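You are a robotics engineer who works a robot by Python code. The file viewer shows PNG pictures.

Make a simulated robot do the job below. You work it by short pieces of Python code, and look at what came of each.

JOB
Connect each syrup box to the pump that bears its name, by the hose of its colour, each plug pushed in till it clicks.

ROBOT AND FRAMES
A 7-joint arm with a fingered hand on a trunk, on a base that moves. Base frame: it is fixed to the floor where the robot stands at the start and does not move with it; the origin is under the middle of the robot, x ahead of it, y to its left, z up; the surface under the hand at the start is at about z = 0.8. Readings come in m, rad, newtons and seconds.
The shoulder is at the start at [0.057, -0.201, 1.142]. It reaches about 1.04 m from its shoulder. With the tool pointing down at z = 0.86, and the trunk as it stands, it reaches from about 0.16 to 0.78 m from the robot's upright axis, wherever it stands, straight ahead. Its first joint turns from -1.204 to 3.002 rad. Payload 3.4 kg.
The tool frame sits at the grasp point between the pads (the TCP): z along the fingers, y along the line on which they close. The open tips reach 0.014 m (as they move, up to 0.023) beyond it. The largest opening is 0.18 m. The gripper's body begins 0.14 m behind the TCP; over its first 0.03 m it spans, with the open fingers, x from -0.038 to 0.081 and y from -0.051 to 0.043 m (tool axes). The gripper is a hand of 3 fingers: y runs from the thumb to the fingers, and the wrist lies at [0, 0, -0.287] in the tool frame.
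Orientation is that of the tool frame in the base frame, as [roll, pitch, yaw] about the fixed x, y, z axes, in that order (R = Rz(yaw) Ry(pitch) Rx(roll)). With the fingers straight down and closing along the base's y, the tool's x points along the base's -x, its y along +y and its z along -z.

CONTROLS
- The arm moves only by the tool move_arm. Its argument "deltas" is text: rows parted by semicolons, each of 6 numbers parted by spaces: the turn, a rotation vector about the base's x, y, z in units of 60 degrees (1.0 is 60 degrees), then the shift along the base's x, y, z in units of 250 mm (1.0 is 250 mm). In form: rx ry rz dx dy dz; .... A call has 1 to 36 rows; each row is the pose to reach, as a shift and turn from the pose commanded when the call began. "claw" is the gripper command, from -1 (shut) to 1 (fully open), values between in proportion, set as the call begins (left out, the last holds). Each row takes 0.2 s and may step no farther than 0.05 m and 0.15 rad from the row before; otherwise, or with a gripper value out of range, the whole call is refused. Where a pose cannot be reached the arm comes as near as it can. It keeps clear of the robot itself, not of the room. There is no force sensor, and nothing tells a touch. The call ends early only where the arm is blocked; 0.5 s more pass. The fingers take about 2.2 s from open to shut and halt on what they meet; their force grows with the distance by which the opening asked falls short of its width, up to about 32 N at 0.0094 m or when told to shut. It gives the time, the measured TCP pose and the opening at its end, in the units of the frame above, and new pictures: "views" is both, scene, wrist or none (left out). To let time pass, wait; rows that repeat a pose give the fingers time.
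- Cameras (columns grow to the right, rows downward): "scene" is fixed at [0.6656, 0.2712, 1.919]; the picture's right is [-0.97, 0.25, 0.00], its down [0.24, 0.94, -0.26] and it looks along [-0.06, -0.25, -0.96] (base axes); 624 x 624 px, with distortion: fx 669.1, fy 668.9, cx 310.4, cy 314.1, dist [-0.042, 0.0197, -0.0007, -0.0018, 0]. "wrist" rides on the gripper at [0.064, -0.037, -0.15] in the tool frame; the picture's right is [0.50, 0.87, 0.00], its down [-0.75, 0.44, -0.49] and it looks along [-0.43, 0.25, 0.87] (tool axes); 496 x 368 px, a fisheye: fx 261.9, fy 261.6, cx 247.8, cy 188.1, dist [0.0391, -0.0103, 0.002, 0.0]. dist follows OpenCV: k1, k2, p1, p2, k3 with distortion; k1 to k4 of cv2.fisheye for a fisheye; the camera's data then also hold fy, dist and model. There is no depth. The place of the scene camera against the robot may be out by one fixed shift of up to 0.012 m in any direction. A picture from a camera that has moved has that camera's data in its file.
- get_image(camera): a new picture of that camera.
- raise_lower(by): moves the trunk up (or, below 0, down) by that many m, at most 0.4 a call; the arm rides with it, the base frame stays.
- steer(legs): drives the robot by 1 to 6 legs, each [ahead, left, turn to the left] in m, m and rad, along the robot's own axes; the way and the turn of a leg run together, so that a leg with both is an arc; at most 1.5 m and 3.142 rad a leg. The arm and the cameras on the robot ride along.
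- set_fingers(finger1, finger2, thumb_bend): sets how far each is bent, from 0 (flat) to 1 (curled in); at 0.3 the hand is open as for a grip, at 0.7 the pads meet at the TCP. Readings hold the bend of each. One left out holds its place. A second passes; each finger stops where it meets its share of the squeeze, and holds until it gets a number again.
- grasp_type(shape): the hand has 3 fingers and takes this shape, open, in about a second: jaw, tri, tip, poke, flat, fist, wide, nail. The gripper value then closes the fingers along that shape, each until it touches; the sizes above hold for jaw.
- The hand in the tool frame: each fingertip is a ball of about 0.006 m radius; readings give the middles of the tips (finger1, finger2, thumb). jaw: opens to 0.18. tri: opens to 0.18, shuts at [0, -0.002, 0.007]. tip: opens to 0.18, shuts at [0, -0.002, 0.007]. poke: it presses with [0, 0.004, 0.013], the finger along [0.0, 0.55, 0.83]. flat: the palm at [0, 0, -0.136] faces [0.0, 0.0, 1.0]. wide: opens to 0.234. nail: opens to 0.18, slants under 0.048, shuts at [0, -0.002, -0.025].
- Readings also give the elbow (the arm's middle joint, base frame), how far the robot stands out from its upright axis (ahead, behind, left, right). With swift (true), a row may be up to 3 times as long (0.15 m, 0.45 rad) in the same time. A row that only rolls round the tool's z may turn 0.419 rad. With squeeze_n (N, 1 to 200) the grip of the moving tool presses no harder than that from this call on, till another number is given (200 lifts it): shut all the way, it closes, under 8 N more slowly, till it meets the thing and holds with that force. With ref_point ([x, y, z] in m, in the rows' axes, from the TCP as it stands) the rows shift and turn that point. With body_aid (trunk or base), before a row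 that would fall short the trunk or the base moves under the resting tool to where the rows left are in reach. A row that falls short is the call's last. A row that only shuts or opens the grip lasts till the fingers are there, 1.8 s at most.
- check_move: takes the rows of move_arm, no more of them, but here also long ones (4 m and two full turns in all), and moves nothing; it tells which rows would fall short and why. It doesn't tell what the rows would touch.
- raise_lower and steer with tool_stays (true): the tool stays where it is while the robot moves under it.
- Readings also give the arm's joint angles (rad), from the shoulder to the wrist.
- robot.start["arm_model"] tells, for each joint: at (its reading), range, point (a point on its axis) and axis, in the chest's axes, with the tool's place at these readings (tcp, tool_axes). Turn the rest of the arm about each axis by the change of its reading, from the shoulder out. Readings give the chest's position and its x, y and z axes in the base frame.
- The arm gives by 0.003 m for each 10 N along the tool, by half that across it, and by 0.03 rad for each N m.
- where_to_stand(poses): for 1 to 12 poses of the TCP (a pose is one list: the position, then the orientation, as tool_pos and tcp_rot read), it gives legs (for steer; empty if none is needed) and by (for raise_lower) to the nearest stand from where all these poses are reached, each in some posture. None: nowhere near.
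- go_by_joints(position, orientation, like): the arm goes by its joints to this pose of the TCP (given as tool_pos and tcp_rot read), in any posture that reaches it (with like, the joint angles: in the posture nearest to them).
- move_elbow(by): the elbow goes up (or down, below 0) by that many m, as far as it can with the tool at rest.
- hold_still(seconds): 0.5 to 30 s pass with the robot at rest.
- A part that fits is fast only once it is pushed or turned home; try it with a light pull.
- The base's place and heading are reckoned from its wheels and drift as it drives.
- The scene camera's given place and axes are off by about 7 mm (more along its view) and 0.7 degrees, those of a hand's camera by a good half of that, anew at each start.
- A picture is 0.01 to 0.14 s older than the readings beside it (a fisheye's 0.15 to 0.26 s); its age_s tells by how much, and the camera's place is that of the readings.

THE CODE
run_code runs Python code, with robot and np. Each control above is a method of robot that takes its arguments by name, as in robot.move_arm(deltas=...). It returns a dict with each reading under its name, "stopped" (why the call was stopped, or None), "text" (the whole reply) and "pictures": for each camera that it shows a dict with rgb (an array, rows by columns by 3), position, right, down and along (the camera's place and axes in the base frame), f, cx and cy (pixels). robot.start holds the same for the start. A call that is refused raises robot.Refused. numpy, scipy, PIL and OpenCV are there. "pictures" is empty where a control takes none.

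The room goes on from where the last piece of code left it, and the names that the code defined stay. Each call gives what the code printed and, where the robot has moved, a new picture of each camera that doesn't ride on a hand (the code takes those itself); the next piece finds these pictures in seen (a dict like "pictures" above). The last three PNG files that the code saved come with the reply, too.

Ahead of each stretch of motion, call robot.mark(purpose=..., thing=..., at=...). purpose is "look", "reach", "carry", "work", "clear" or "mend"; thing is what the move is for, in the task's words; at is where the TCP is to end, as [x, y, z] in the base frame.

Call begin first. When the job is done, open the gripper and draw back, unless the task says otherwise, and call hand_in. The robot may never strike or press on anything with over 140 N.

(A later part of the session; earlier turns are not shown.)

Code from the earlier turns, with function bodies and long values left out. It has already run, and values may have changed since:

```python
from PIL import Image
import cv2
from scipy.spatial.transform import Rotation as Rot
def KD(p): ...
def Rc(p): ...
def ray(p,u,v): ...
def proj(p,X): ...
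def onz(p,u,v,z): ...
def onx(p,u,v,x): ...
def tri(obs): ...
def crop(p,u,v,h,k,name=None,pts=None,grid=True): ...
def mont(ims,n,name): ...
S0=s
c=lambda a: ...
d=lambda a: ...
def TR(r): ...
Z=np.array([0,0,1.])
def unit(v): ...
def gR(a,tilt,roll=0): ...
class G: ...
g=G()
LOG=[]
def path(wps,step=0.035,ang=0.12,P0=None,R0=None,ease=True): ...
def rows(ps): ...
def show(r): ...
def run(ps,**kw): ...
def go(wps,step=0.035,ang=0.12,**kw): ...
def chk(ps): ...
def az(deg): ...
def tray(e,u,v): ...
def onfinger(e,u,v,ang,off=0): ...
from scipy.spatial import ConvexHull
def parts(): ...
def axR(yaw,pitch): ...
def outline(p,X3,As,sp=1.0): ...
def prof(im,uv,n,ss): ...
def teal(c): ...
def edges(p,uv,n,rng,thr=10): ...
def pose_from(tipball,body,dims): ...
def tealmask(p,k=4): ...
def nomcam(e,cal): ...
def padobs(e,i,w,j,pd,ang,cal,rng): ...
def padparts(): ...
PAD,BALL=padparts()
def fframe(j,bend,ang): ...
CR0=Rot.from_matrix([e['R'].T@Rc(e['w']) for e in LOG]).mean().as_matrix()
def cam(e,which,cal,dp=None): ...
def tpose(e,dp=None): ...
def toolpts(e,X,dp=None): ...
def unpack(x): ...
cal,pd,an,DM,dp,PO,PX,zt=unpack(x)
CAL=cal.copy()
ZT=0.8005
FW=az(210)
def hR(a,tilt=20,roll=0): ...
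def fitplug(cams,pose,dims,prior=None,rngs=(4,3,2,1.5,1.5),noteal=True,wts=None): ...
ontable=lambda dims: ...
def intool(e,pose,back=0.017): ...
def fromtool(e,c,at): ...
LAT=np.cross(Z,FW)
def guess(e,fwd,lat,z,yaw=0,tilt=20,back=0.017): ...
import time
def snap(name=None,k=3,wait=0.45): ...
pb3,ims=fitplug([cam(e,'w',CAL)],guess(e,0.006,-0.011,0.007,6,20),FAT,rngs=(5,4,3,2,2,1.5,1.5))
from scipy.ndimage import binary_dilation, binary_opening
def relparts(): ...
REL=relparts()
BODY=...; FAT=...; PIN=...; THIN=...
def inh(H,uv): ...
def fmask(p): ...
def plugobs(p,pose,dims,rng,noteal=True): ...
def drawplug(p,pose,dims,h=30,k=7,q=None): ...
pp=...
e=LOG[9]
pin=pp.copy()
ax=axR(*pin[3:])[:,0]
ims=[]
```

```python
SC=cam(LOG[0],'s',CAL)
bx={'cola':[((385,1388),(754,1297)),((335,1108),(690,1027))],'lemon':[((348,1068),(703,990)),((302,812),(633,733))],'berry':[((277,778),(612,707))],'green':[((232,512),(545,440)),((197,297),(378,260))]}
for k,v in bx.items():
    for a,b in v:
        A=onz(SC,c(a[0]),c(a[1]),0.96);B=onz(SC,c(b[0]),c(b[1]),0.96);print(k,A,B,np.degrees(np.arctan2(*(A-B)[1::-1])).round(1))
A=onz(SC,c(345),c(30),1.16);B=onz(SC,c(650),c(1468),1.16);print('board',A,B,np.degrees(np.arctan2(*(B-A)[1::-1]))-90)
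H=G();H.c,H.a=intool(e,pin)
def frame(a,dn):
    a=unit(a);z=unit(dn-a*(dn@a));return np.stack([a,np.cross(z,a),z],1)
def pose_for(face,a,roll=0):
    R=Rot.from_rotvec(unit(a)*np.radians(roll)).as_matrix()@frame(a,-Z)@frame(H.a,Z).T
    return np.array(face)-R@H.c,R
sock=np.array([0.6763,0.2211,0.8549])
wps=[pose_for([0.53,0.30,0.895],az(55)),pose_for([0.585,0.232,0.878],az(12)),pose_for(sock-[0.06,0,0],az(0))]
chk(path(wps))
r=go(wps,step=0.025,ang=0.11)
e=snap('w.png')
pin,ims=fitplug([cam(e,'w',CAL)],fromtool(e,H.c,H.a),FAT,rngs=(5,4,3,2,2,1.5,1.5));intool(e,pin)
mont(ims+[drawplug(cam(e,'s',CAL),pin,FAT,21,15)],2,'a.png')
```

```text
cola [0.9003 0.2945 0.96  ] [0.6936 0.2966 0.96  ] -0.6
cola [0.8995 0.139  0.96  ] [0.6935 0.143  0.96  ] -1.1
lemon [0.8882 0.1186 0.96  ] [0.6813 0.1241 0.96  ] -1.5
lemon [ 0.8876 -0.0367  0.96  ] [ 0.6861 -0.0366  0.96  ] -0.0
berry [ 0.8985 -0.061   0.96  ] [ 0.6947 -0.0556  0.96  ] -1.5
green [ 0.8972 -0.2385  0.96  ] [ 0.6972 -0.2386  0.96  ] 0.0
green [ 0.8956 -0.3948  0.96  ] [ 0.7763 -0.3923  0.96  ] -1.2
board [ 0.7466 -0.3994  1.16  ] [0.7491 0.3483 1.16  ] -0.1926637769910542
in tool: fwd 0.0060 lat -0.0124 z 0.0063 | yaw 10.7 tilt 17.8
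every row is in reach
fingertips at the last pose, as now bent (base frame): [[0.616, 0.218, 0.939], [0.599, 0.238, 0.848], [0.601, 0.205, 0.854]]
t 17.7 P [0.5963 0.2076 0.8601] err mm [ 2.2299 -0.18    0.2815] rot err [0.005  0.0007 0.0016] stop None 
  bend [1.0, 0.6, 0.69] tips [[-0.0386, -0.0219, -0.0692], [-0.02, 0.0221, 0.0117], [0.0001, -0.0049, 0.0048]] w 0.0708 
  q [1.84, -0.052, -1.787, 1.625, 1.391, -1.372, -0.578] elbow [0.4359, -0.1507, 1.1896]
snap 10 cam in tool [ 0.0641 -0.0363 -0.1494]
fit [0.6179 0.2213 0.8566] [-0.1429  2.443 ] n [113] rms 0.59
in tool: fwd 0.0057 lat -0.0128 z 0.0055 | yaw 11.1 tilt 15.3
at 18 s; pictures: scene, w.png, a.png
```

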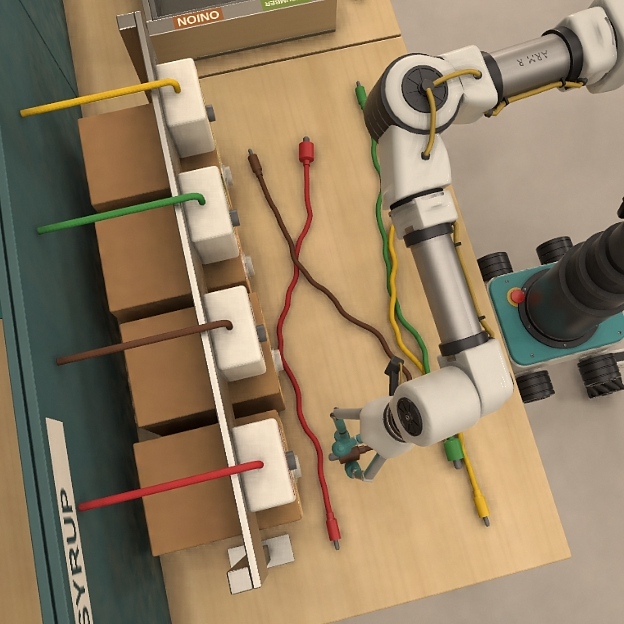

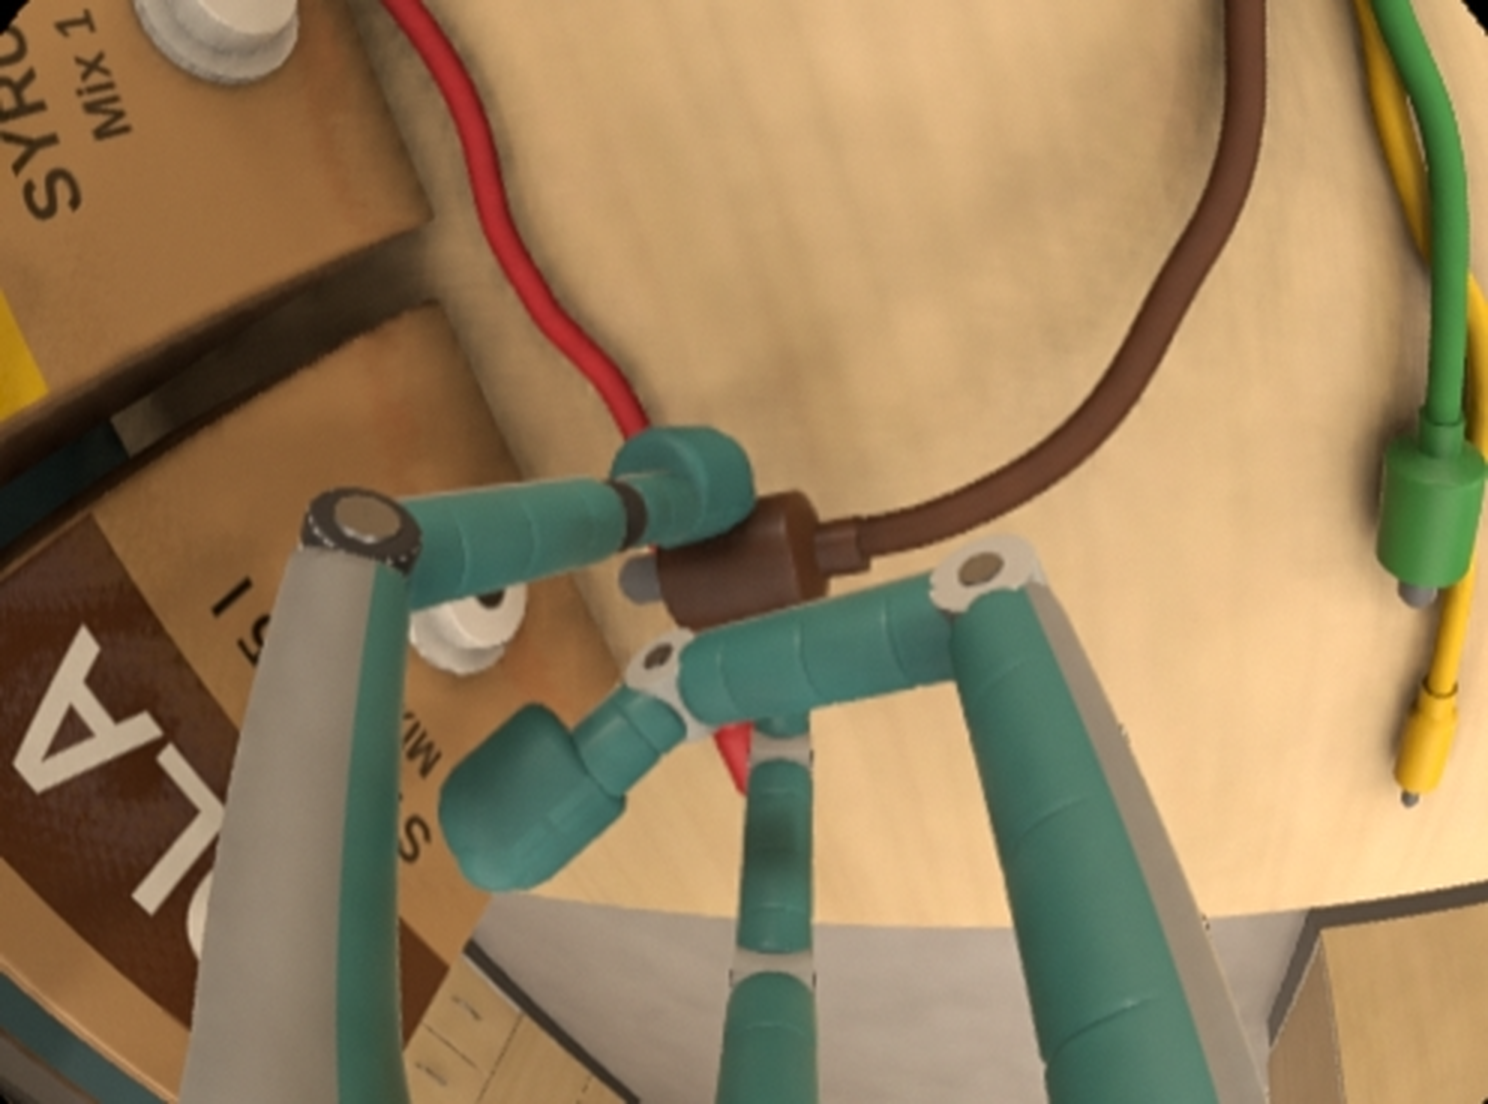

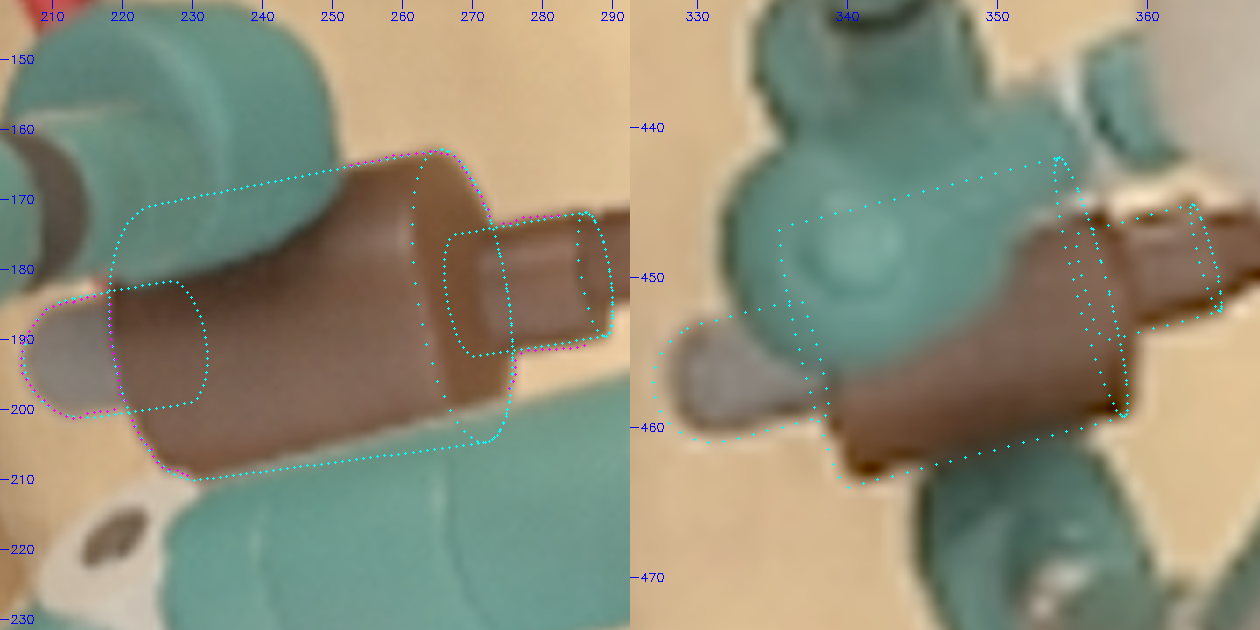

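```python
# better tool pose: mean of the reading and of what the camera's data imply
CT0=np.mean([(e['w']['position']-e['P'])@e['R'] for e in LOG],0);print(CT0)
CAL[3:6]+=np.array([0.0635,-0.0383,-0.1503])-CT0
def tpose(e,dp=None):
    if dp is None: dp=e.get('dp',np.zeros(6))
    if 'P2' not in e:
        R2=Rc(e['w'])@CR0.T; Rm=Rot.from_matrix([R2,e['R']]).mean().as_matrix(); e['R2']=Rm; e['P2']=0.5*(e['P']+e['w']['position']-R2@CT0)
    return e['P2']+dp[3:6],Rot.from_rotvec(dp[:3]).as_matrix()@e['R2']
for e in LOG:e['dp']=np.zeros(6)
# socket frame: origin middle of the face, x into the socket. dims: face r, hole r, collar length
def sockparts():
    th=np.linspace(0,2*np.pi,48,endpoint=False);col=[];hole=[]
    for al in (0,1):
        for t in th:
            A=np.zeros((3,3));A[0,2]=al;A[1,0]=np.cos(t);A[2,0]=np.sin(t);col.append(A)
    for t in th:
        A=np.zeros((3,3));A[1,1]=np.cos(t);A[2,1]=np.sin(t);hole.append(A)
    return np.array(col),np.array(hole)
COL,HOLE=sockparts()
def sockobs(p,pose,dims,rng,excl=()):
    Rp=axR(pose[3],pose[4]); W=lambda A:(A@dims)@Rp.T+pose[:3]
    if p['model']=='fisheye':
        A1,n1,_=outline(p,W(COL[:48]),COL[:48]);A2,n2,_=outline(p,W(HOLE),HOLE,0.5)
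        uv=proj(p,W(A1));q1,ok1,*_=edges(p,uv,n1,rng,thr=7);uv=proj(p,W(A2));q2,ok2,cc,ss,k=edges(p,uv,n2,min(rng,2.0),thr=12)
        ar=np.arange(len(k));ok2&=(cc[ar,np.maximum(k-8,0)].sum(1)<cc[ar,np.minimum(k+8,len(ss)-1)].sum(1))
        A=np.concatenate([A1,A2]);n=np.concatenate([n1,n2]);q=np.concatenate([q1,q2]);ok=np.r_[ok1,ok2]
    else:
        A,n,_=outline(p,W(COL),COL,0.7);k=A[:,0,2]<0.55;A,n=A[k],n[k];q,ok,*_=edges(p,proj(p,W(A)),n,rng,thr=12)
    m=fmask(p);Hh,Wd=m.shape;ok&=~m[np.clip(np.round(q[:,1]).astype(int),0,Hh-1),np.clip(np.round(q[:,0]).astype(int),0,Wd-1)]
    for Hx in excl: ok&=inh(Hx,q)<-1.5
    return A[ok],n[ok],q[ok]
def drawsock(p,pose,dims,h=30,k=7,q=None):
    Rp=axR(pose[3],pose[4]); W=lambda A:(A@dims)@Rp.T+pose[:3]; c=np.round(proj(p,pose[:3]))
    o=crop(p,c[0],c[1],h,k);o=np.ascontiguousarray(np.clip((o/255.)**0.8*270,0,255).astype(np.uint8))
    for a in (np.vstack([proj(p,W(COL)),proj(p,W(HOLE[::2]))])-(c-h)+0.5)*k-0.5: cv2.circle(o,(int(round(a[0])),int(round(a[1]))),1,(0,255,255),-1)
    if q is not None:
        for a in (q-(c-h)+0.5)*k-0.5: cv2.circle(o,(int(round(a[0])),int(round(a[1]))),1,(255,0,255),-1)
    return o
DIM={'f':FAT,'t':THIN,'B':np.array([0.0175,0.0066,0.011]),'P':np.array([0.012,0.0042,0.010])}
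OBJ={}  # name: dict(kind, pose, views, table)
def add(name,kind,pose,views,table=False): OBJ[name]=dict(kind=kind,pose=np.array(pose,float),views=list(views),table=table)
add('bf','f',PO['bf'],[(0,'w'),(1,'w'),(2,'w'),(4,'w'),(5,'w'),(0,'s')],True)
add('gf','f',PO['gf'],[(0,'w'),(1,'w'),(2,'w'),(4,'w'),(10,'w'),(0,'s')],True)
add('rt','t',PO['rt'],[(0,'w'),(2,'w'),(0,'s')],True)
add('yt','t',PO['yt'],[(0,'w'),(1,'w'),(3,'w'),(10,'w'),(10,'s')],True)
add('h10','f',pin,[(10,'w'),(10,'s')])
add('colaB','B',np.r_[sock,-0.013,0],[(0,'w'),(1,'w'),(10,'w'),(0,'s')])
add('lemonB','B',np.r_[PX['lemon'],-0.013,0],[(0,'w'),(1,'w'),(0,'s')])
add('berryP','P',np.r_[PX['bp'],0,0],[(0,'w'),(0,'s')])
def hullof(p,pose,dims,Pt):
    uv=proj(p,(Pt@dims)@axR(*pose[3:]).T+pose[:3]);return uv[ConvexHull(uv).vertices].astype(np.float32)
def getobs(nm,i,w,rng):
    o=OBJ[nm];p=cam(LOG[i],w,CAL)
    if o['kind'] in 'ft': return plugobs(p,o['pose'],DIM[o['kind']],rng)
    ex=[]
    if nm=='colaB' and w=='s': ex=[hullof(p,OBJ['berryP']['pose'],DIM['P'],COL)]
    if 'h%d'%i in OBJ:
        h=OBJ['h%d'%i];ex+=[hullof(p,h['pose'],DIM[h['kind']],Pt) for Pt in (BODY,PIN)]
    return sockobs(p,o['pose'],DIM[o['kind']],rng,ex)
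def draw(nm,i,w,h=None,k=None,q=True):
    o=OBJ[nm];p=cam(LOG[i],w,CAL);q=getobs(nm,i,w,1.5)[2] if q else None
    hh,kk=((40,6) if o['kind'] in 'ft' else (24,10)) if w=='w' else (20,12)
    return (drawplug if o['kind'] in 'ft' else drawsock)(p,o['pose'],DIM[o['kind']],h or hh,k or kk,q)
CALP=CAL.copy();CALS=np.r_[0.003,0.003,0.002,0.0008,0.0008,0.001,0.006,0.006,0.006,0.008,0.008,0.008]
from scipy.sparse import lil_matrix
def BA(names=None,rngs=(2.5,2,1.5),freecal=True,freeviews=None,verbose=True):
    global CAL,ZT
    names=names or list(OBJ); vs=sorted({i for nm in names for i,w in OBJ[nm]['views'] if w=='w'}) if freeviews is None else list(freeviews)
    for rng in rngs:
        O=[(nm,i,w,getobs(nm,i,w,rng)) for nm in names for i,w in OBJ[nm]['views']];O=[o for o in O if len(o[3][0])>2]
        blocks={}
        if freecal:
            blocks['cal']=CAL.copy();blocks['zt']=np.array([ZT])
            for k in DIM:blocks['D'+k]=DIM[k].copy()
        for i in vs:blocks[i]=LOG[i].get('dp',np.zeros(6)).copy()
        for nm in names:blocks[nm]=OBJ[nm]['pose'].copy()
        sl={};n0=0
        for k,v in blocks.items():sl[k]=slice(n0,n0+len(v));n0+=len(v)
        x=np.concatenate(list(blocks.values()));x0=x.copy()
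        def gv(x,k,dflt):return x[sl[k]] if k in sl else dflt
        terms=[]
        for nm,i,w,(A,n,q) in O:
            kd=OBJ[nm]['kind']
            def f(x,nm=nm,i=i,w=w,A=A,n=n,q=q,kd=kd):
                ps=x[sl[nm]];p=cam(LOG[i],w,gv(x,'cal',CAL),gv(x,i,None));return ((proj(p,(A@gv(x,'D'+kd,DIM[kd]))@axR(*ps[3:]).T+ps[:3])-q)*n).sum(1)/0.6
            terms.append((f,[nm,'cal','D'+kd]+([i] if w=='w' else []),True))
        if freecal:
            terms.append((lambda x:(x[sl['cal']]-CALP)/CALS,['cal'],False));terms.append((lambda x:(x[sl['zt']]-0.8003)/0.002,['zt'],False))
            for k in DIM:terms.append((lambda x,k=k:(x[sl['D'+k]]-x0[sl['D'+k]])/0.001,['D'+k],False))
        for i in vs:terms.append((lambda x,i=i:x[sl[i]]/np.r_[[0.0015]*3,[0.0005]*3],[i],False))
        for nm in names:
            o=OBJ[nm];kd=o['kind']
            terms.append((lambda x,nm=nm:(x[sl[nm]]-x0[sl[nm]])/[.02,.02,.02,.5,.5],[nm],False))
            if o['table']:terms.append((lambda x,nm=nm,kd=kd:np.array([(x[sl[nm]][2]-0.015*x[sl[nm]][4]-gv(x,'zt',[ZT])[0]-gv(x,'D'+kd,DIM[kd])[0])/0.0005,x[sl[nm]][4]/0.03]),[nm,'zt','D'+kd],False))
            if kd in 'BP':terms.append((lambda x,nm=nm,kd=kd:np.array([x[sl[nm]][3]/(0.02 if kd=='B' else 0.003),x[sl[nm]][4]/0.002]),[nm],False))
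            if 'prior' in o:terms.append((lambda x,nm=nm,o=o:np.array(o['prior'](x[sl[nm]])),[nm],False))
        for it in range(5):
            Hs=np.zeros((n0,n0));b=np.zeros(n0);cost=0;cnt=0
            for f,ks,rob in terms:
                r0=f(x);idx=np.concatenate([np.arange(n0)[sl[k]] for k in ks if k in sl]);J=np.zeros((len(r0),len(idx)))
                for j,m in enumerate(idx):
                    xx=x.copy();xx[m]+=1e-6;J[:,j]=(f(xx)-r0)/1e-6
                wt=0.5/(1+r0**2) if rob else np.ones(len(r0))
                Hs[np.ix_(idx,idx)]+=J.T@(J*wt[:,None]);b[idx]+=J.T@(wt*r0)
                if rob:cost+=np.minimum(r0**2,4).sum();cnt+=len(r0)
            x=x-np.linalg.solve(Hs,b)
        if freecal:
            CAL=x[sl['cal']].copy();ZT=x[sl['zt']][0]
            for k in DIM:DIM[k][:]=x[sl['D'+k]]
        for i in vs:LOG[i]['dp']=x[sl[i]].copy()
        for nm in names:OBJ[nm]['pose']=x[sl[nm]].copy()
    sd=np.sqrt(np.diag(np.linalg.inv(Hs)))
    if verbose:
        print('rms px',0.6*np.sqrt(cost/cnt),cnt)
        if freecal:print('CAL',CAL,'\n sd',sd[sl['cal']],'ZT',ZT,DIM)
        for i in vs:
            if not freecal or verbose>1:print(i,LOG[i]['dp'])
        for nm in names:print(nm,OBJ[nm]['pose'][:3],np.degrees(OBJ[nm]['pose'][3:]).round(1),'sd',(sd[sl[nm]][:3]*1000).round(1),np.degrees(sd[sl[nm]][3:]).round(1))
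t0=time.time();BA(rngs=(3,2.5,2,1.5,1.5),verbose=2);print(time.time()-t0)
mont([draw('colaB',i,w) for i,w in OBJ['colaB']['views']]+[draw('h10',10,'w'),draw('h10',10,'s'),draw('gf',10,'w'),draw('yt',10,'w')]+[draw('lemonB',1,'w'),draw('lemonB',0,'s'),draw('berryP',0,'w'),draw('berryP',0,'s')],4,'a.png')
```

```text
[ 0.0642 -0.0374 -0.1506]
rms px 0.33666267808306544 2658
CAL [-0.0011  0.0013  0.0073 -0.0022  0.0015  0.0033  0.0018 -0.0052  0.0018
  0.0039 -0.0035  0.0007] 
 sd [0.0013 0.0015 0.0016 0.0005 0.0005 0.0008 0.0023 0.0039 0.0021 0.0042
 0.0025 0.0023] ZT 0.8011839824277663 {'f': array([0.0138, 0.0299, 0.006 , 0.017 , 0.0061, 0.0125]), 't': array([0.0089, 0.0301, 0.0037, 0.0164, 0.006 , 0.0125]), 'B': array([0.017 , 0.0062, 0.011 ]), 'P': array([0.0119, 0.0035, 0.01  ])}
0 [ 0.0004  0.0006  0.0003 -0.0003  0.0002  0.0003]
1 [ 0.0002 -0.0007 -0.0009  0.0005 -0.0003 -0.    ]
2 [ 0.0008 -0.0011  0.0012  0.0008  0.0001 -0.0002]
3 [ 0.     -0.0006 -0.0002  0.0006  0.0001 -0.0002]
4 [-0.0009  0.0007 -0.0018 -0.0005  0.      0.0001]
5 [ 0.      0.     -0.     -0.0002 -0.0004  0.0002]
10 [ 0.0002  0.0002  0.0022 -0.0007  0.0002 -0.0002]
bf [0.5013 0.3641 0.8147] [99.5 -0.2] sd [0.4 0.4 0.9] [0.2 0.4]
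gf [0.4325 0.2717 0.8146] [89.9 -3. ] sd [0.4 0.4 0.9] [0.3 0.4]
rt [0.6538 0.3444 0.8101] [88.6  0.1] sd [0.5 0.6 1. ] [0.5 1.1]
yt [0.4134 0.3687 0.8098] [91.9 -0.9] sd [0.4 0.5 1. ] [0.4 0.7]
h10 [0.6167 0.2212 0.8565] [-0.3  2.9] sd [0.5 0.5 1. ] [0.4 0.6]
colaB [0.6812 0.2201 0.8517] [-1.2 -0. ] sd [0.6 0.5 1.1] [0.7 0.1]
lemonB [0.6689 0.0497 0.8524] [-0. -0.] sd [0.8 0.7 1.3] [0.8 0.1]
berryP [0.6826 0.2208 1.0551] [-0. -0.] sd [1.  0.6 1.4] [0.2 0.1]
16.378116130828857
at 18 s; pictures: a.png
```

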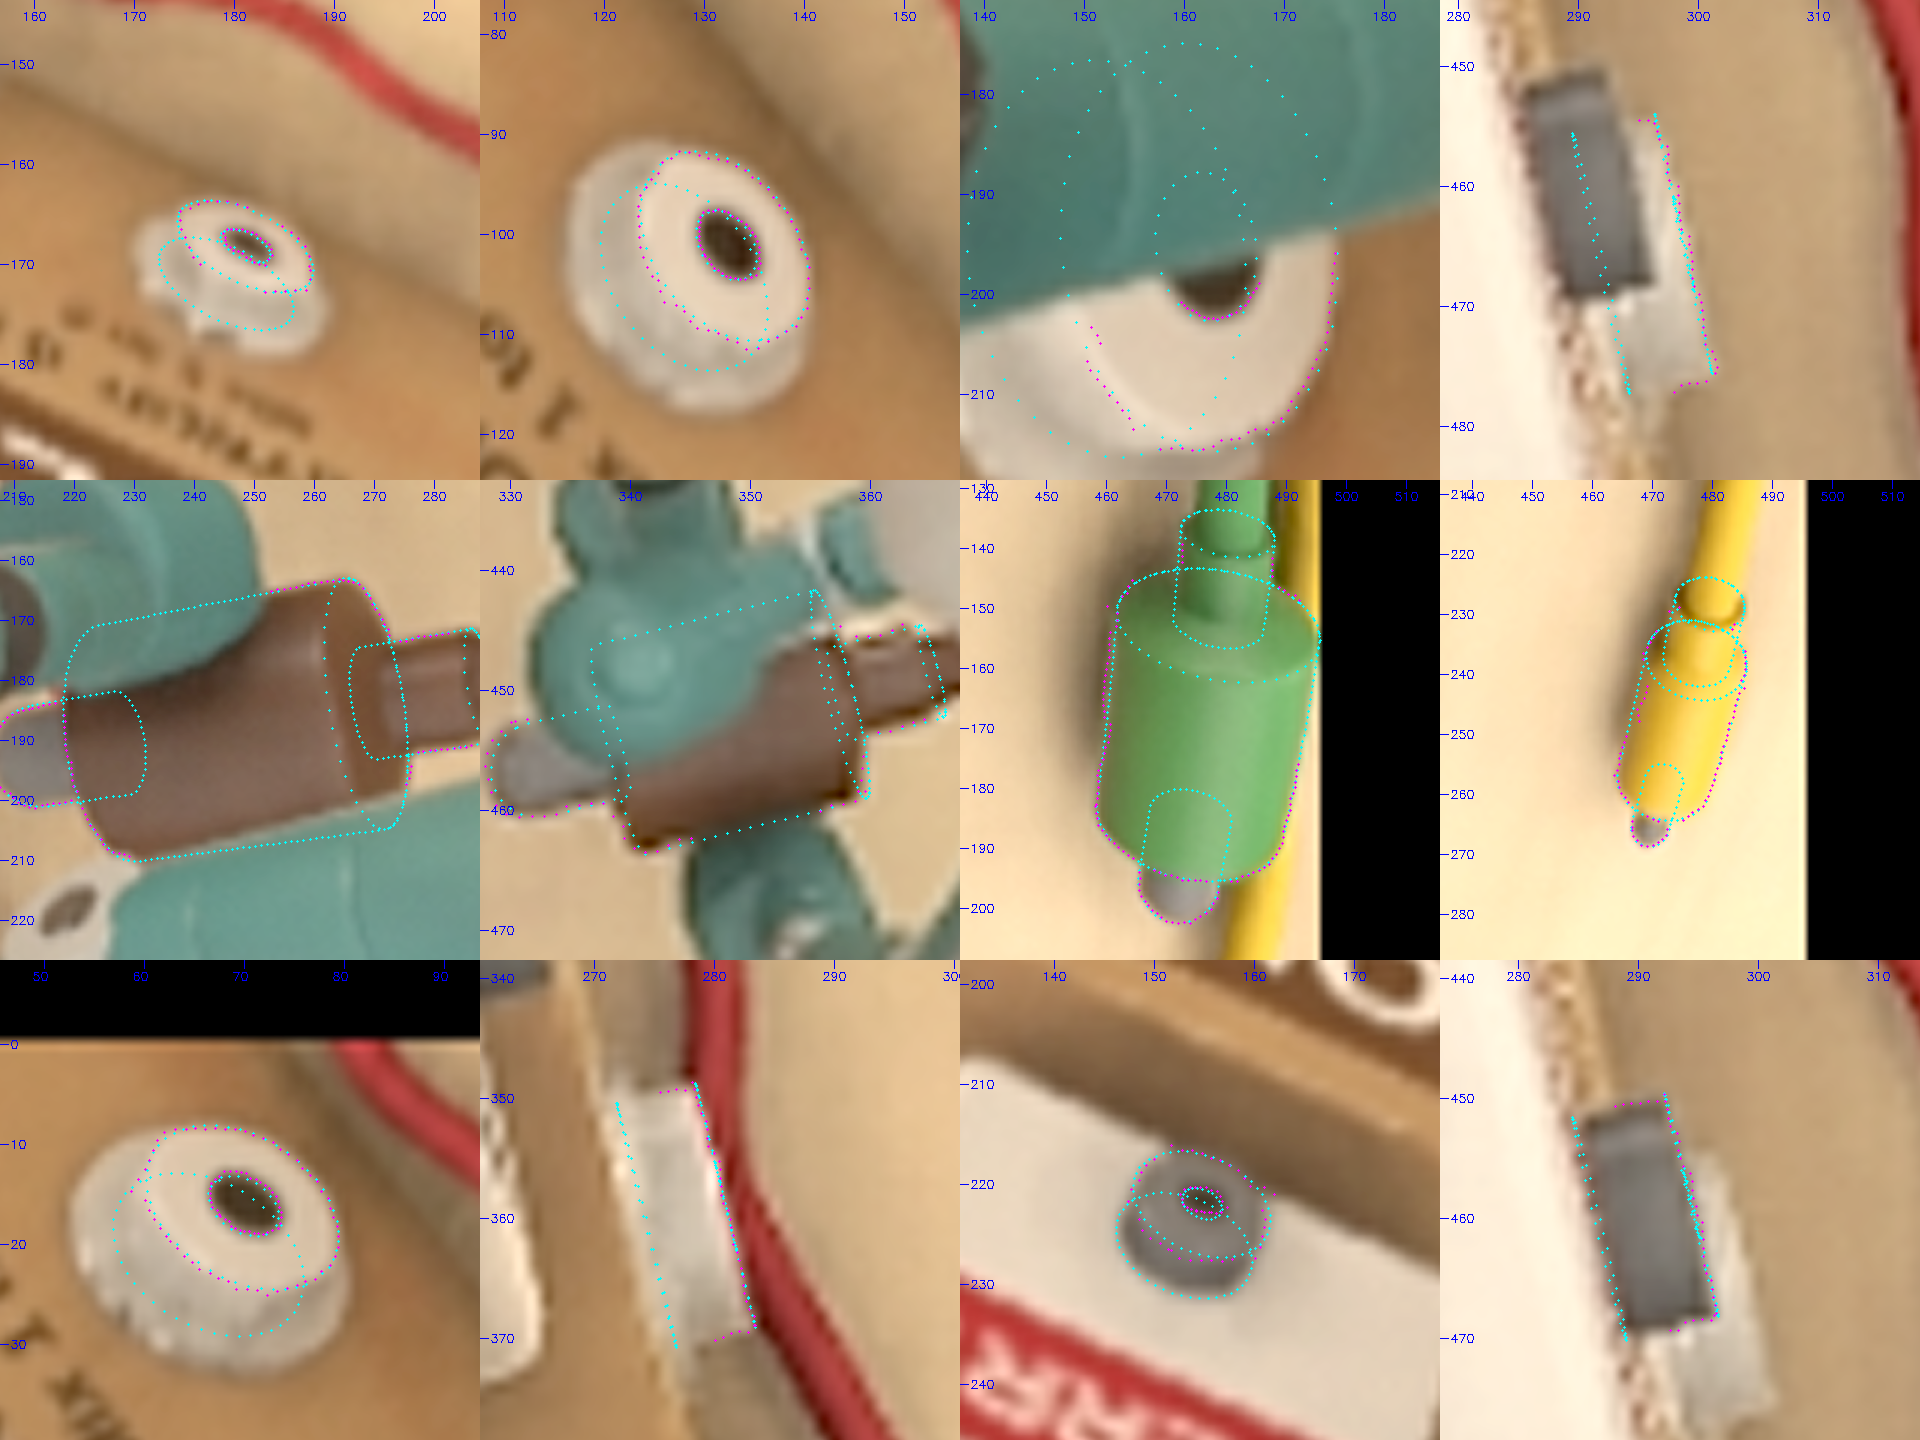

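```python
def rotto(a,b):
    a=unit(a);b=unit(b);v=np.cross(a,b);s=np.linalg.norm(v)
    return np.eye(3) if s<1e-9 else Rot.from_rotvec(v/s*np.arctan2(s,a@b)).as_matrix()
def axis(pose): return axR(*pose[3:])[:,0]
def cmd_for(e,plug,point_along,target,a_new,extraR=None):
    # commanded pose that takes the point `point_along` m ahead of the plug's face to target, and the plug's axis to a_new
    a=axis(plug);pt=plug[:3]+a*point_along;dR=rotto(a,a_new)
    if extraR is not None:dR=extraR@dR
    P,R=tpose(e);Pn=np.array(target)+dR@(P-pt)
    return e['cP']+(Pn-P),dR@e['cR']
def hand(i,kind,g0,scene=True,**kw):
    e=LOG[i];pp,_=fitplug([cam(e,'w',CAL)],g0,DIM[kind],rngs=(5,4,3,2,2))
    add('h%d'%i,kind,pp,[(i,'w')]+([(i,'s')] if scene else []));return pp
def rel(h,s,kind):
    ps=OBJ[h]['pose'];so=OBJ[s]['pose'];Rs=axR(*so[3:]);a=axis(ps);D=DIM[kind]
    print('face',((ps[:3]-so[:3])@Rs*1000).round(1),'pin ball',((ps[:3]+a*(D[3]-D[2])-so[:3])@Rs*1000).round(1),'tip gap',(-(ps[:3]+a*D[3]-so[:3])@Rs[:,0]*1000).round(1),'yaw,pitch',np.degrees(ps[3:]-so[3:]).round(1))
e=LOG[10];pl=OBJ['h10']['pose'];so=OBJ['colaB']['pose'];sa=axis(so)
H.c,H.a=intool(e,pl)
an=axR(so[3],np.radians(1.5))[:,0]
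r=go([cmd_for(e,pl,0.011,so[:3]-sa*0.011-[0,0,0.0003],an)],step=0.012)
e=snap('w.png');i=len(LOG)-1
hand(i,'f',fromtool(e,H.c,H.a));OBJ['colaB']['views'].append((i,'w'))
BA(['h%d'%i,'colaB'],freecal=False,freeviews=[10,i]);rel('h%d'%i,'colaB','f');intool(e,OBJ['h%d'%i]['pose'])
mont([draw('h%d'%i,i,'w',48,6),draw('h%d'%i,i,'s',24,12),draw('colaB',i,'w',32,9)],3,'a.png')
```

```text
in tool: fwd 0.0055 lat -0.0122 z 0.0048 | yaw 11.4 tilt 14.8
t 19.1 P [0.6394 0.2075 0.8533] err mm [ 2.919  -0.0206 -1.6872] rot err [-0.     -0.0036 -0.0006] stop None 
  bend [1.0, 0.6, 0.69] tips [[-0.0386, -0.0219, -0.0692], [-0.02, 0.0221, 0.0117], [0.0001, -0.0049, 0.0048]] w 0.0708 
  q [1.808, -0.089, -1.778, 1.443, 1.419, -1.367, -0.71] elbow [0.4344, -0.1375, 1.1802]
snap 11 cam in tool [ 0.0637 -0.0361 -0.1509]
fit [0.6611 0.2217 0.8486] [-0.4519  0.4414] n [104] rms 0.94
rms px 0.4339949538954863 516
10 [ 0.      0.0002  0.0007 -0.0006  0.0007 -0.0002]
11 [ 0.      0.0003  0.0005 -0.0006  0.      0.    ]
h11 [0.6599 0.2203 0.85  ] [-2.4  2. ] sd [0.3 0.2 0.5] [0.4 0.6]
colaB [0.6813 0.2203 0.8517] [-1.9  0. ] sd [0.2 0.2 0.3] [0.5 0.1]
face [-21.3  -0.7  -1.7] pin ball [-10.4  -0.8  -1.4] tip gap 4.4 yaw,pitch [-0.4  2. ]
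in tool: fwd 0.0056 lat -0.0122 z 0.0049 | yaw 12.4 tilt 14.6
at 19 s; pictures: scene, w.png, a.png
```

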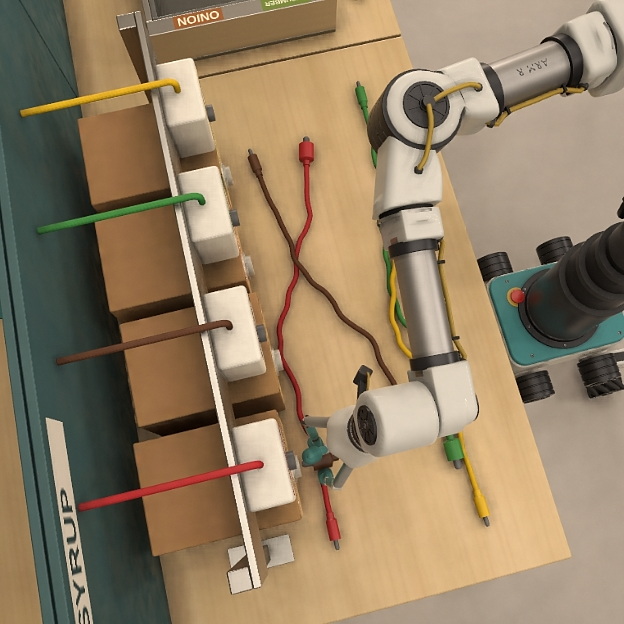

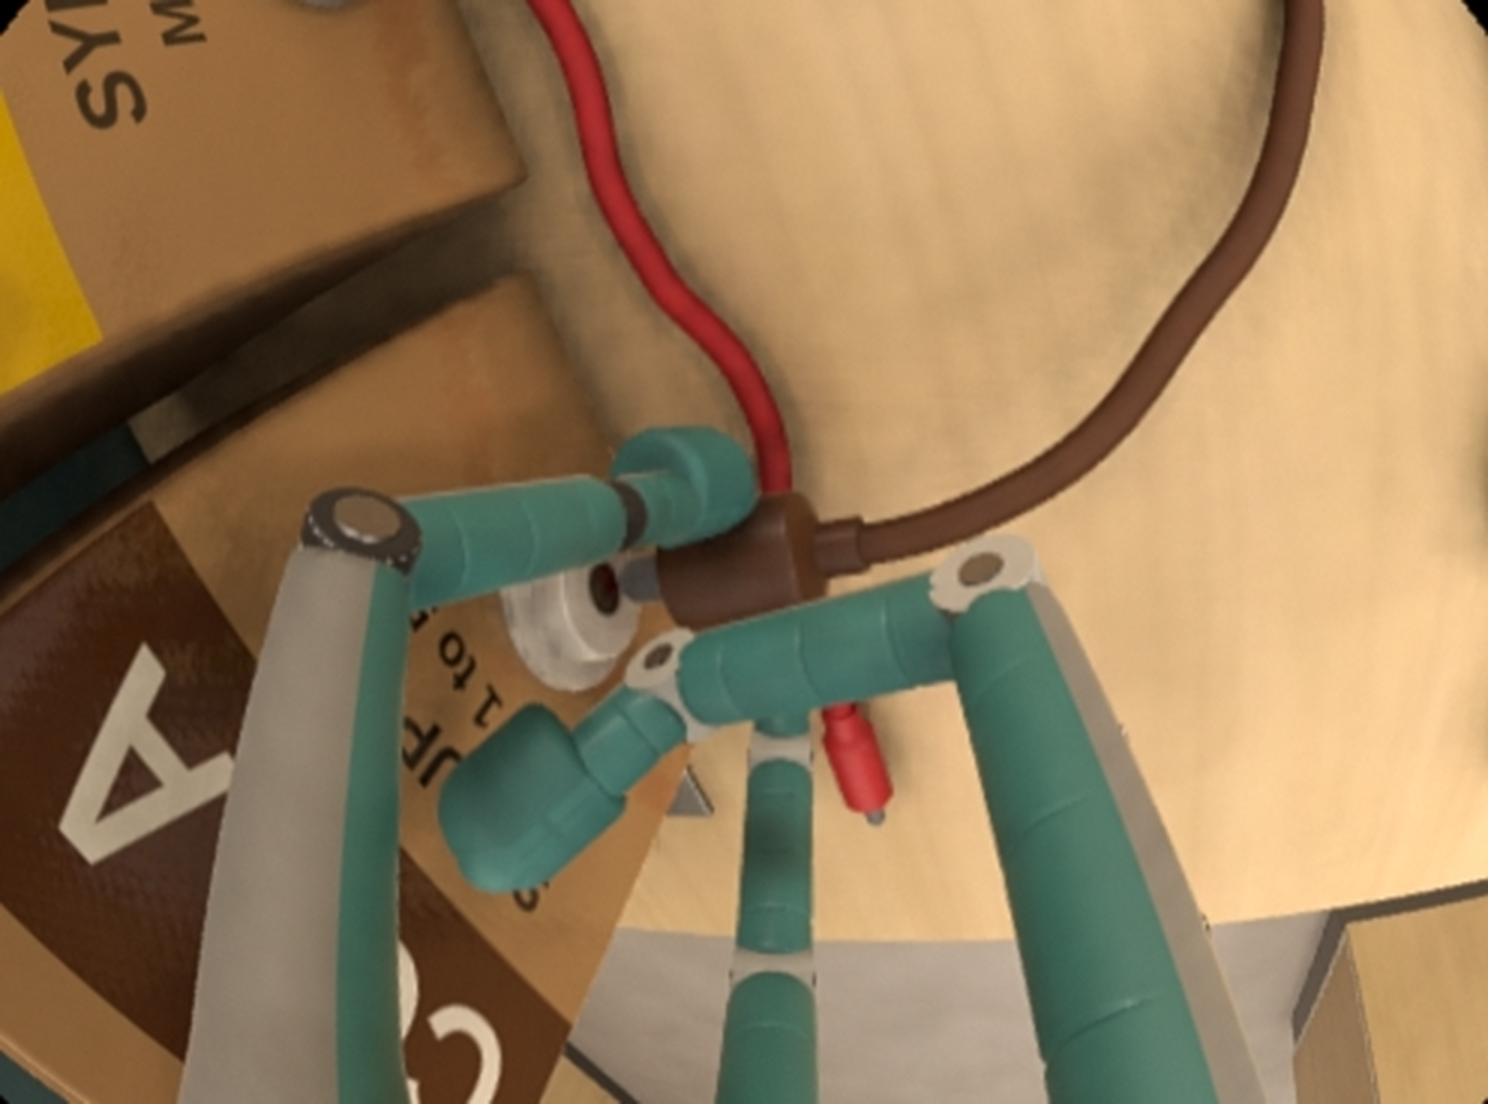

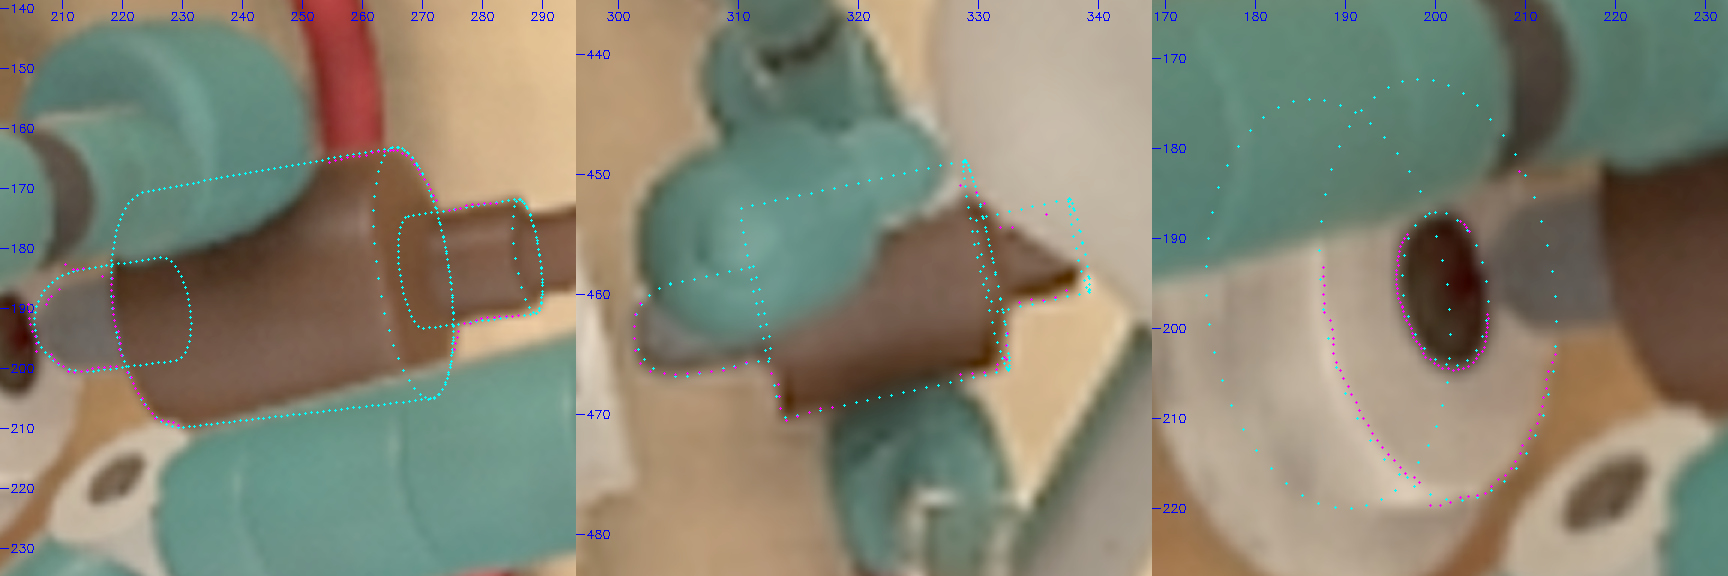

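```python
so=OBJ['colaB']['pose'];sa=az(-1.3)
robot.mark(purpose='work',thing='fat plug of the brown hose into the COLA box',at=[float(v) for v in g.P+sa*0.024])
P0=g.P+np.array([0,0.0005,0.0014])
ps=[(P0+sa*s+Z*dz,g.R) for s,dz in [(0.003,0),(0.006,0),(0.010,0.0001),(0.014,0.0003),(0.018,0.0005),(0.021,0.0005),(0.024,0.0005)]]
r=run(ps)
e=snap('w.png');i=len(LOG)-1
for t in e['tips']: print(t@FW,t@LAT,t[2])
hand(i,'f',fromtool(e,H.c,H.a));OBJ['colaB']['views'].append((i,'w'))
BA(['h%d'%i,'colaB'],freecal=False,freeviews=[i]);rel('h%d'%i,'colaB','f');intool(e,OBJ['h%d'%i]['pose'])
mont([draw('h%d'%i,i,'w',48,6),draw('h%d'%i,i,'s',24,12),draw('colaB',i,'w',32,9)],3,'a.png')
```

```text
t 21.1 P [0.6566 0.2108 0.8563] err mm [-3.8748  3.3239 -0.5872] rot err [ 0.0015 -0.0009  0.0071] stop None 
  bend [1.0, 0.61, 0.68] tips [[-0.0386, -0.0219, -0.0692], [-0.0155, 0.0227, 0.0122], [0.0002, -0.0113, 0.007]] w 0.0719 
  q [1.796, -0.115, -1.77, 1.347, 1.431, -1.361, -0.785] elbow [0.4349, -0.1257, 1.1742]
snap 12 cam in tool [ 0.0579 -0.035  -0.1482]
0.04437858058607933 -0.00033404365712079995 -0.0692
0.0020733937586587944 -0.02740877666590676 0.0122
0.005476794919243113 0.009886087062764155 0.007
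fit [0.6781 0.2276 0.8496] [ 0.3186 -0.9039] n [79] rms 0.81
rms px 0.4202335154784949 469
12 [-0.      0.0001 -0.0002  0.0001 -0.0006 -0.0003]
h12 [0.6773 0.2257 0.8519] [-1.2  2.2] sd [0.4 0.7 1.1] [1.1 1.4]
colaB [0.6812 0.2203 0.8518] [-2.  0.] sd [0.2 0.2 0.2] [0.5 0.1]
face [-4.1  5.3  0. ] pin ball [6.8 5.4 0.5] tip gap -12.8 yaw,pitch [0.7 2.2]
in tool: fwd 0.0030 lat -0.0126 z 0.0044 | yaw 11.6 tilt 14.2
at 21 s; pictures: scene, w.png, a.png
```

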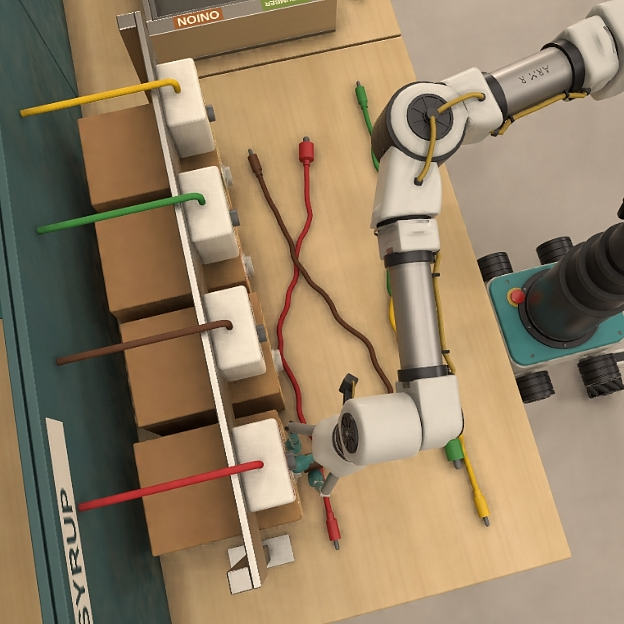

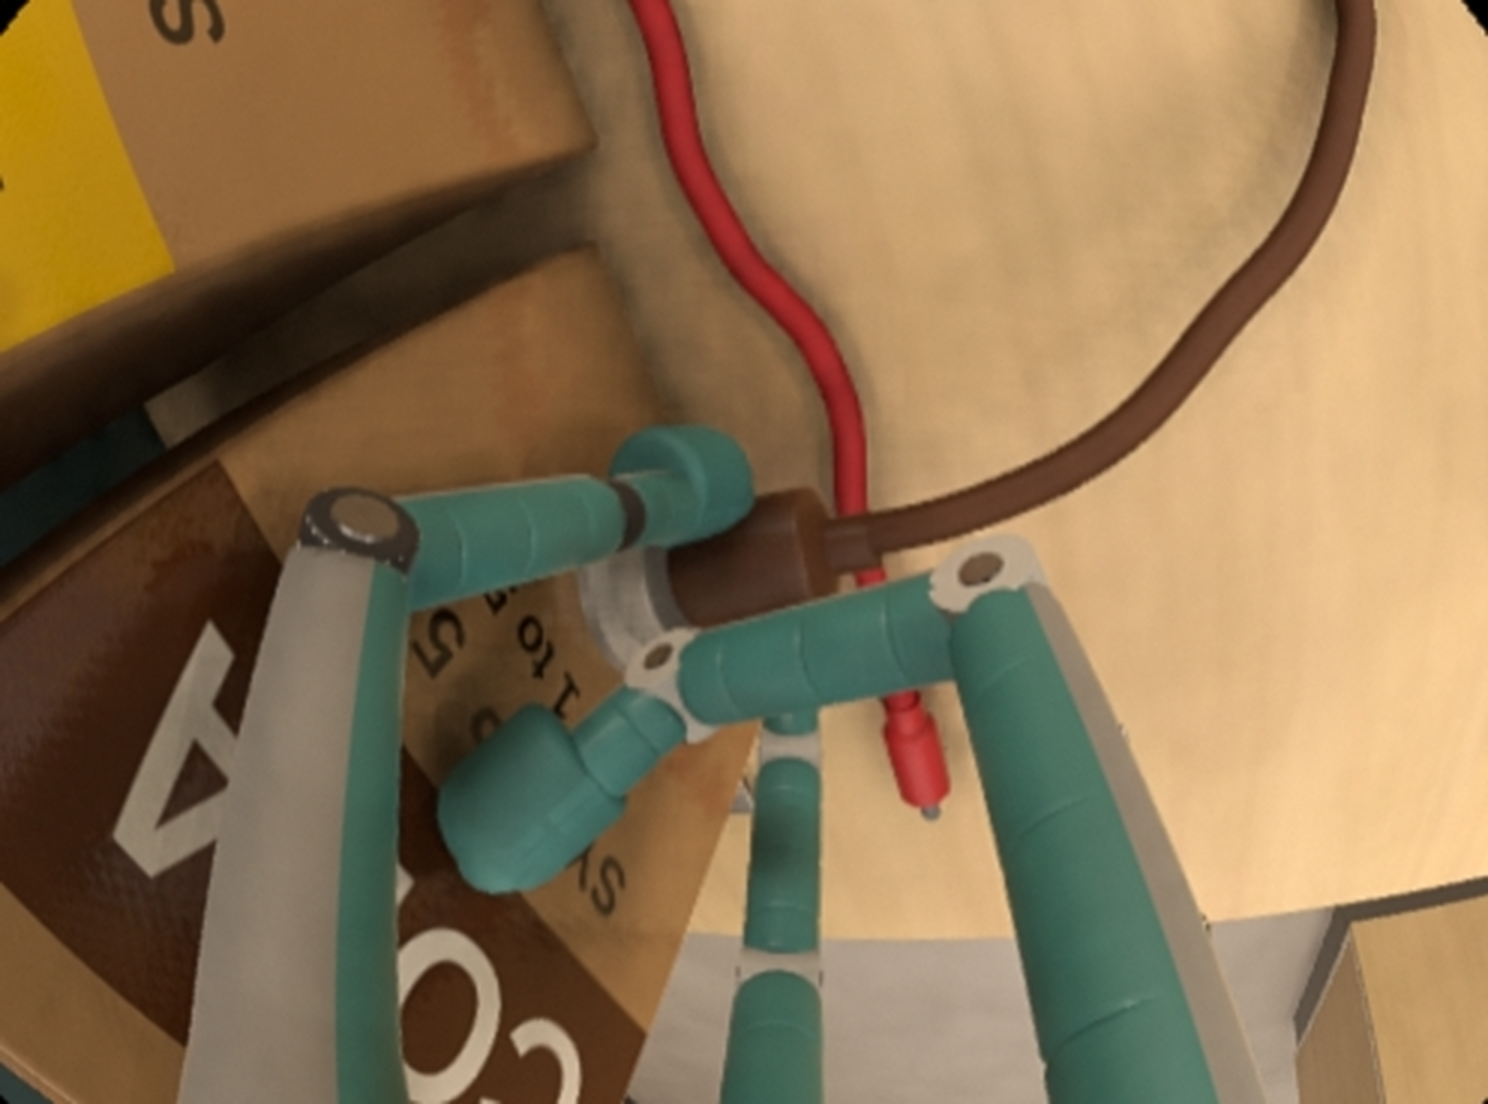

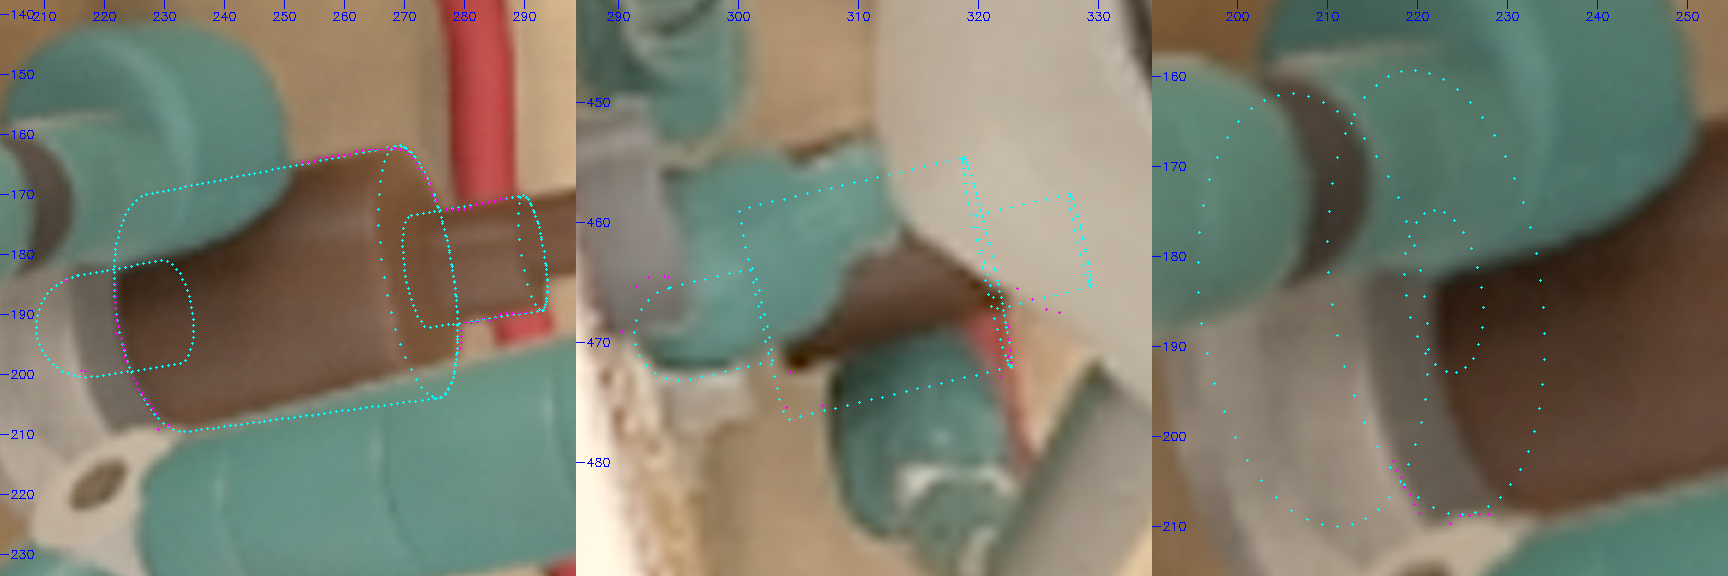

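```python
def tpose(e,dp=None):
    if dp is None: dp=e.get('dp',np.zeros(6))
    if 'P2' not in e:
        R2=Rc(e['w'])@CR0.T; Pc=e['w']['position']-R2@CT0
        if np.linalg.norm(Pc-e['P'])>0.0028: e['R2']=R2;e['P2']=Pc
        else: e['R2']=Rot.from_matrix([R2,e['R']]).mean().as_matrix(); e['P2']=0.5*(e['P']+Pc)
    return e['P2']+dp[3:6],Rot.from_rotvec(dp[:3]).as_matrix()@e['R2']
OBJ['colaB']['views'].remove((12,'w'));del OBJ['h12'];del LOG[12]['P2'];LOG[12]['dp']=np.zeros(6)
e=snap();i=len(LOG)-1
for j in (11,12,13):print(tpose(LOG[j])[0],LOG[j]['cP'],Rot.from_matrix(tpose(LOG[j])[1]@LOG[j]['cR'].T).as_rotvec())
pp=hand(i,'f',fromtool(e,H.c-FW*0.003,H.a),scene=False);rel('h%d'%i,'colaB','f');intool(e,pp)
mont([draw('h%d'%i,i,'w',48,6),draw('h%d'%i,i,'s',24,12),draw('colaB',i,'w',32,9),crop(e['w'],225,190,32,9),crop(e['s'],305,466,24,12),crop(LOG[12]['w'],225,190,32,9)],3,'a.png')
```

```text
snap 13 cam in tool [ 0.0579 -0.035  -0.1482]
[0.6384 0.208  0.8533] [0.6365 0.2075 0.855 ] [-0.0011 -0.0026  0.0001]
[0.6601 0.2167 0.8548] [0.6605 0.2075 0.8569] [0.0023 0.0014 0.0056]
[0.6601 0.2167 0.8548] [0.6605 0.2075 0.8569] [0.0023 0.0014 0.0056]
fit [0.6806 0.2328 0.8447] [ 4.7095 -8.9252] n [77] rms 0.94
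face [-1.1 12.5 -7.2] pin ball [ 9.7 13.7 -8.9] tip gap -15.6 yaw,pitch [ 6.7 -8.9]
in tool: fwd 0.0042 lat -0.0142 z 0.0082 | yaw 5.0 tilt 25.0
at 21 s; pictures: a.png
```

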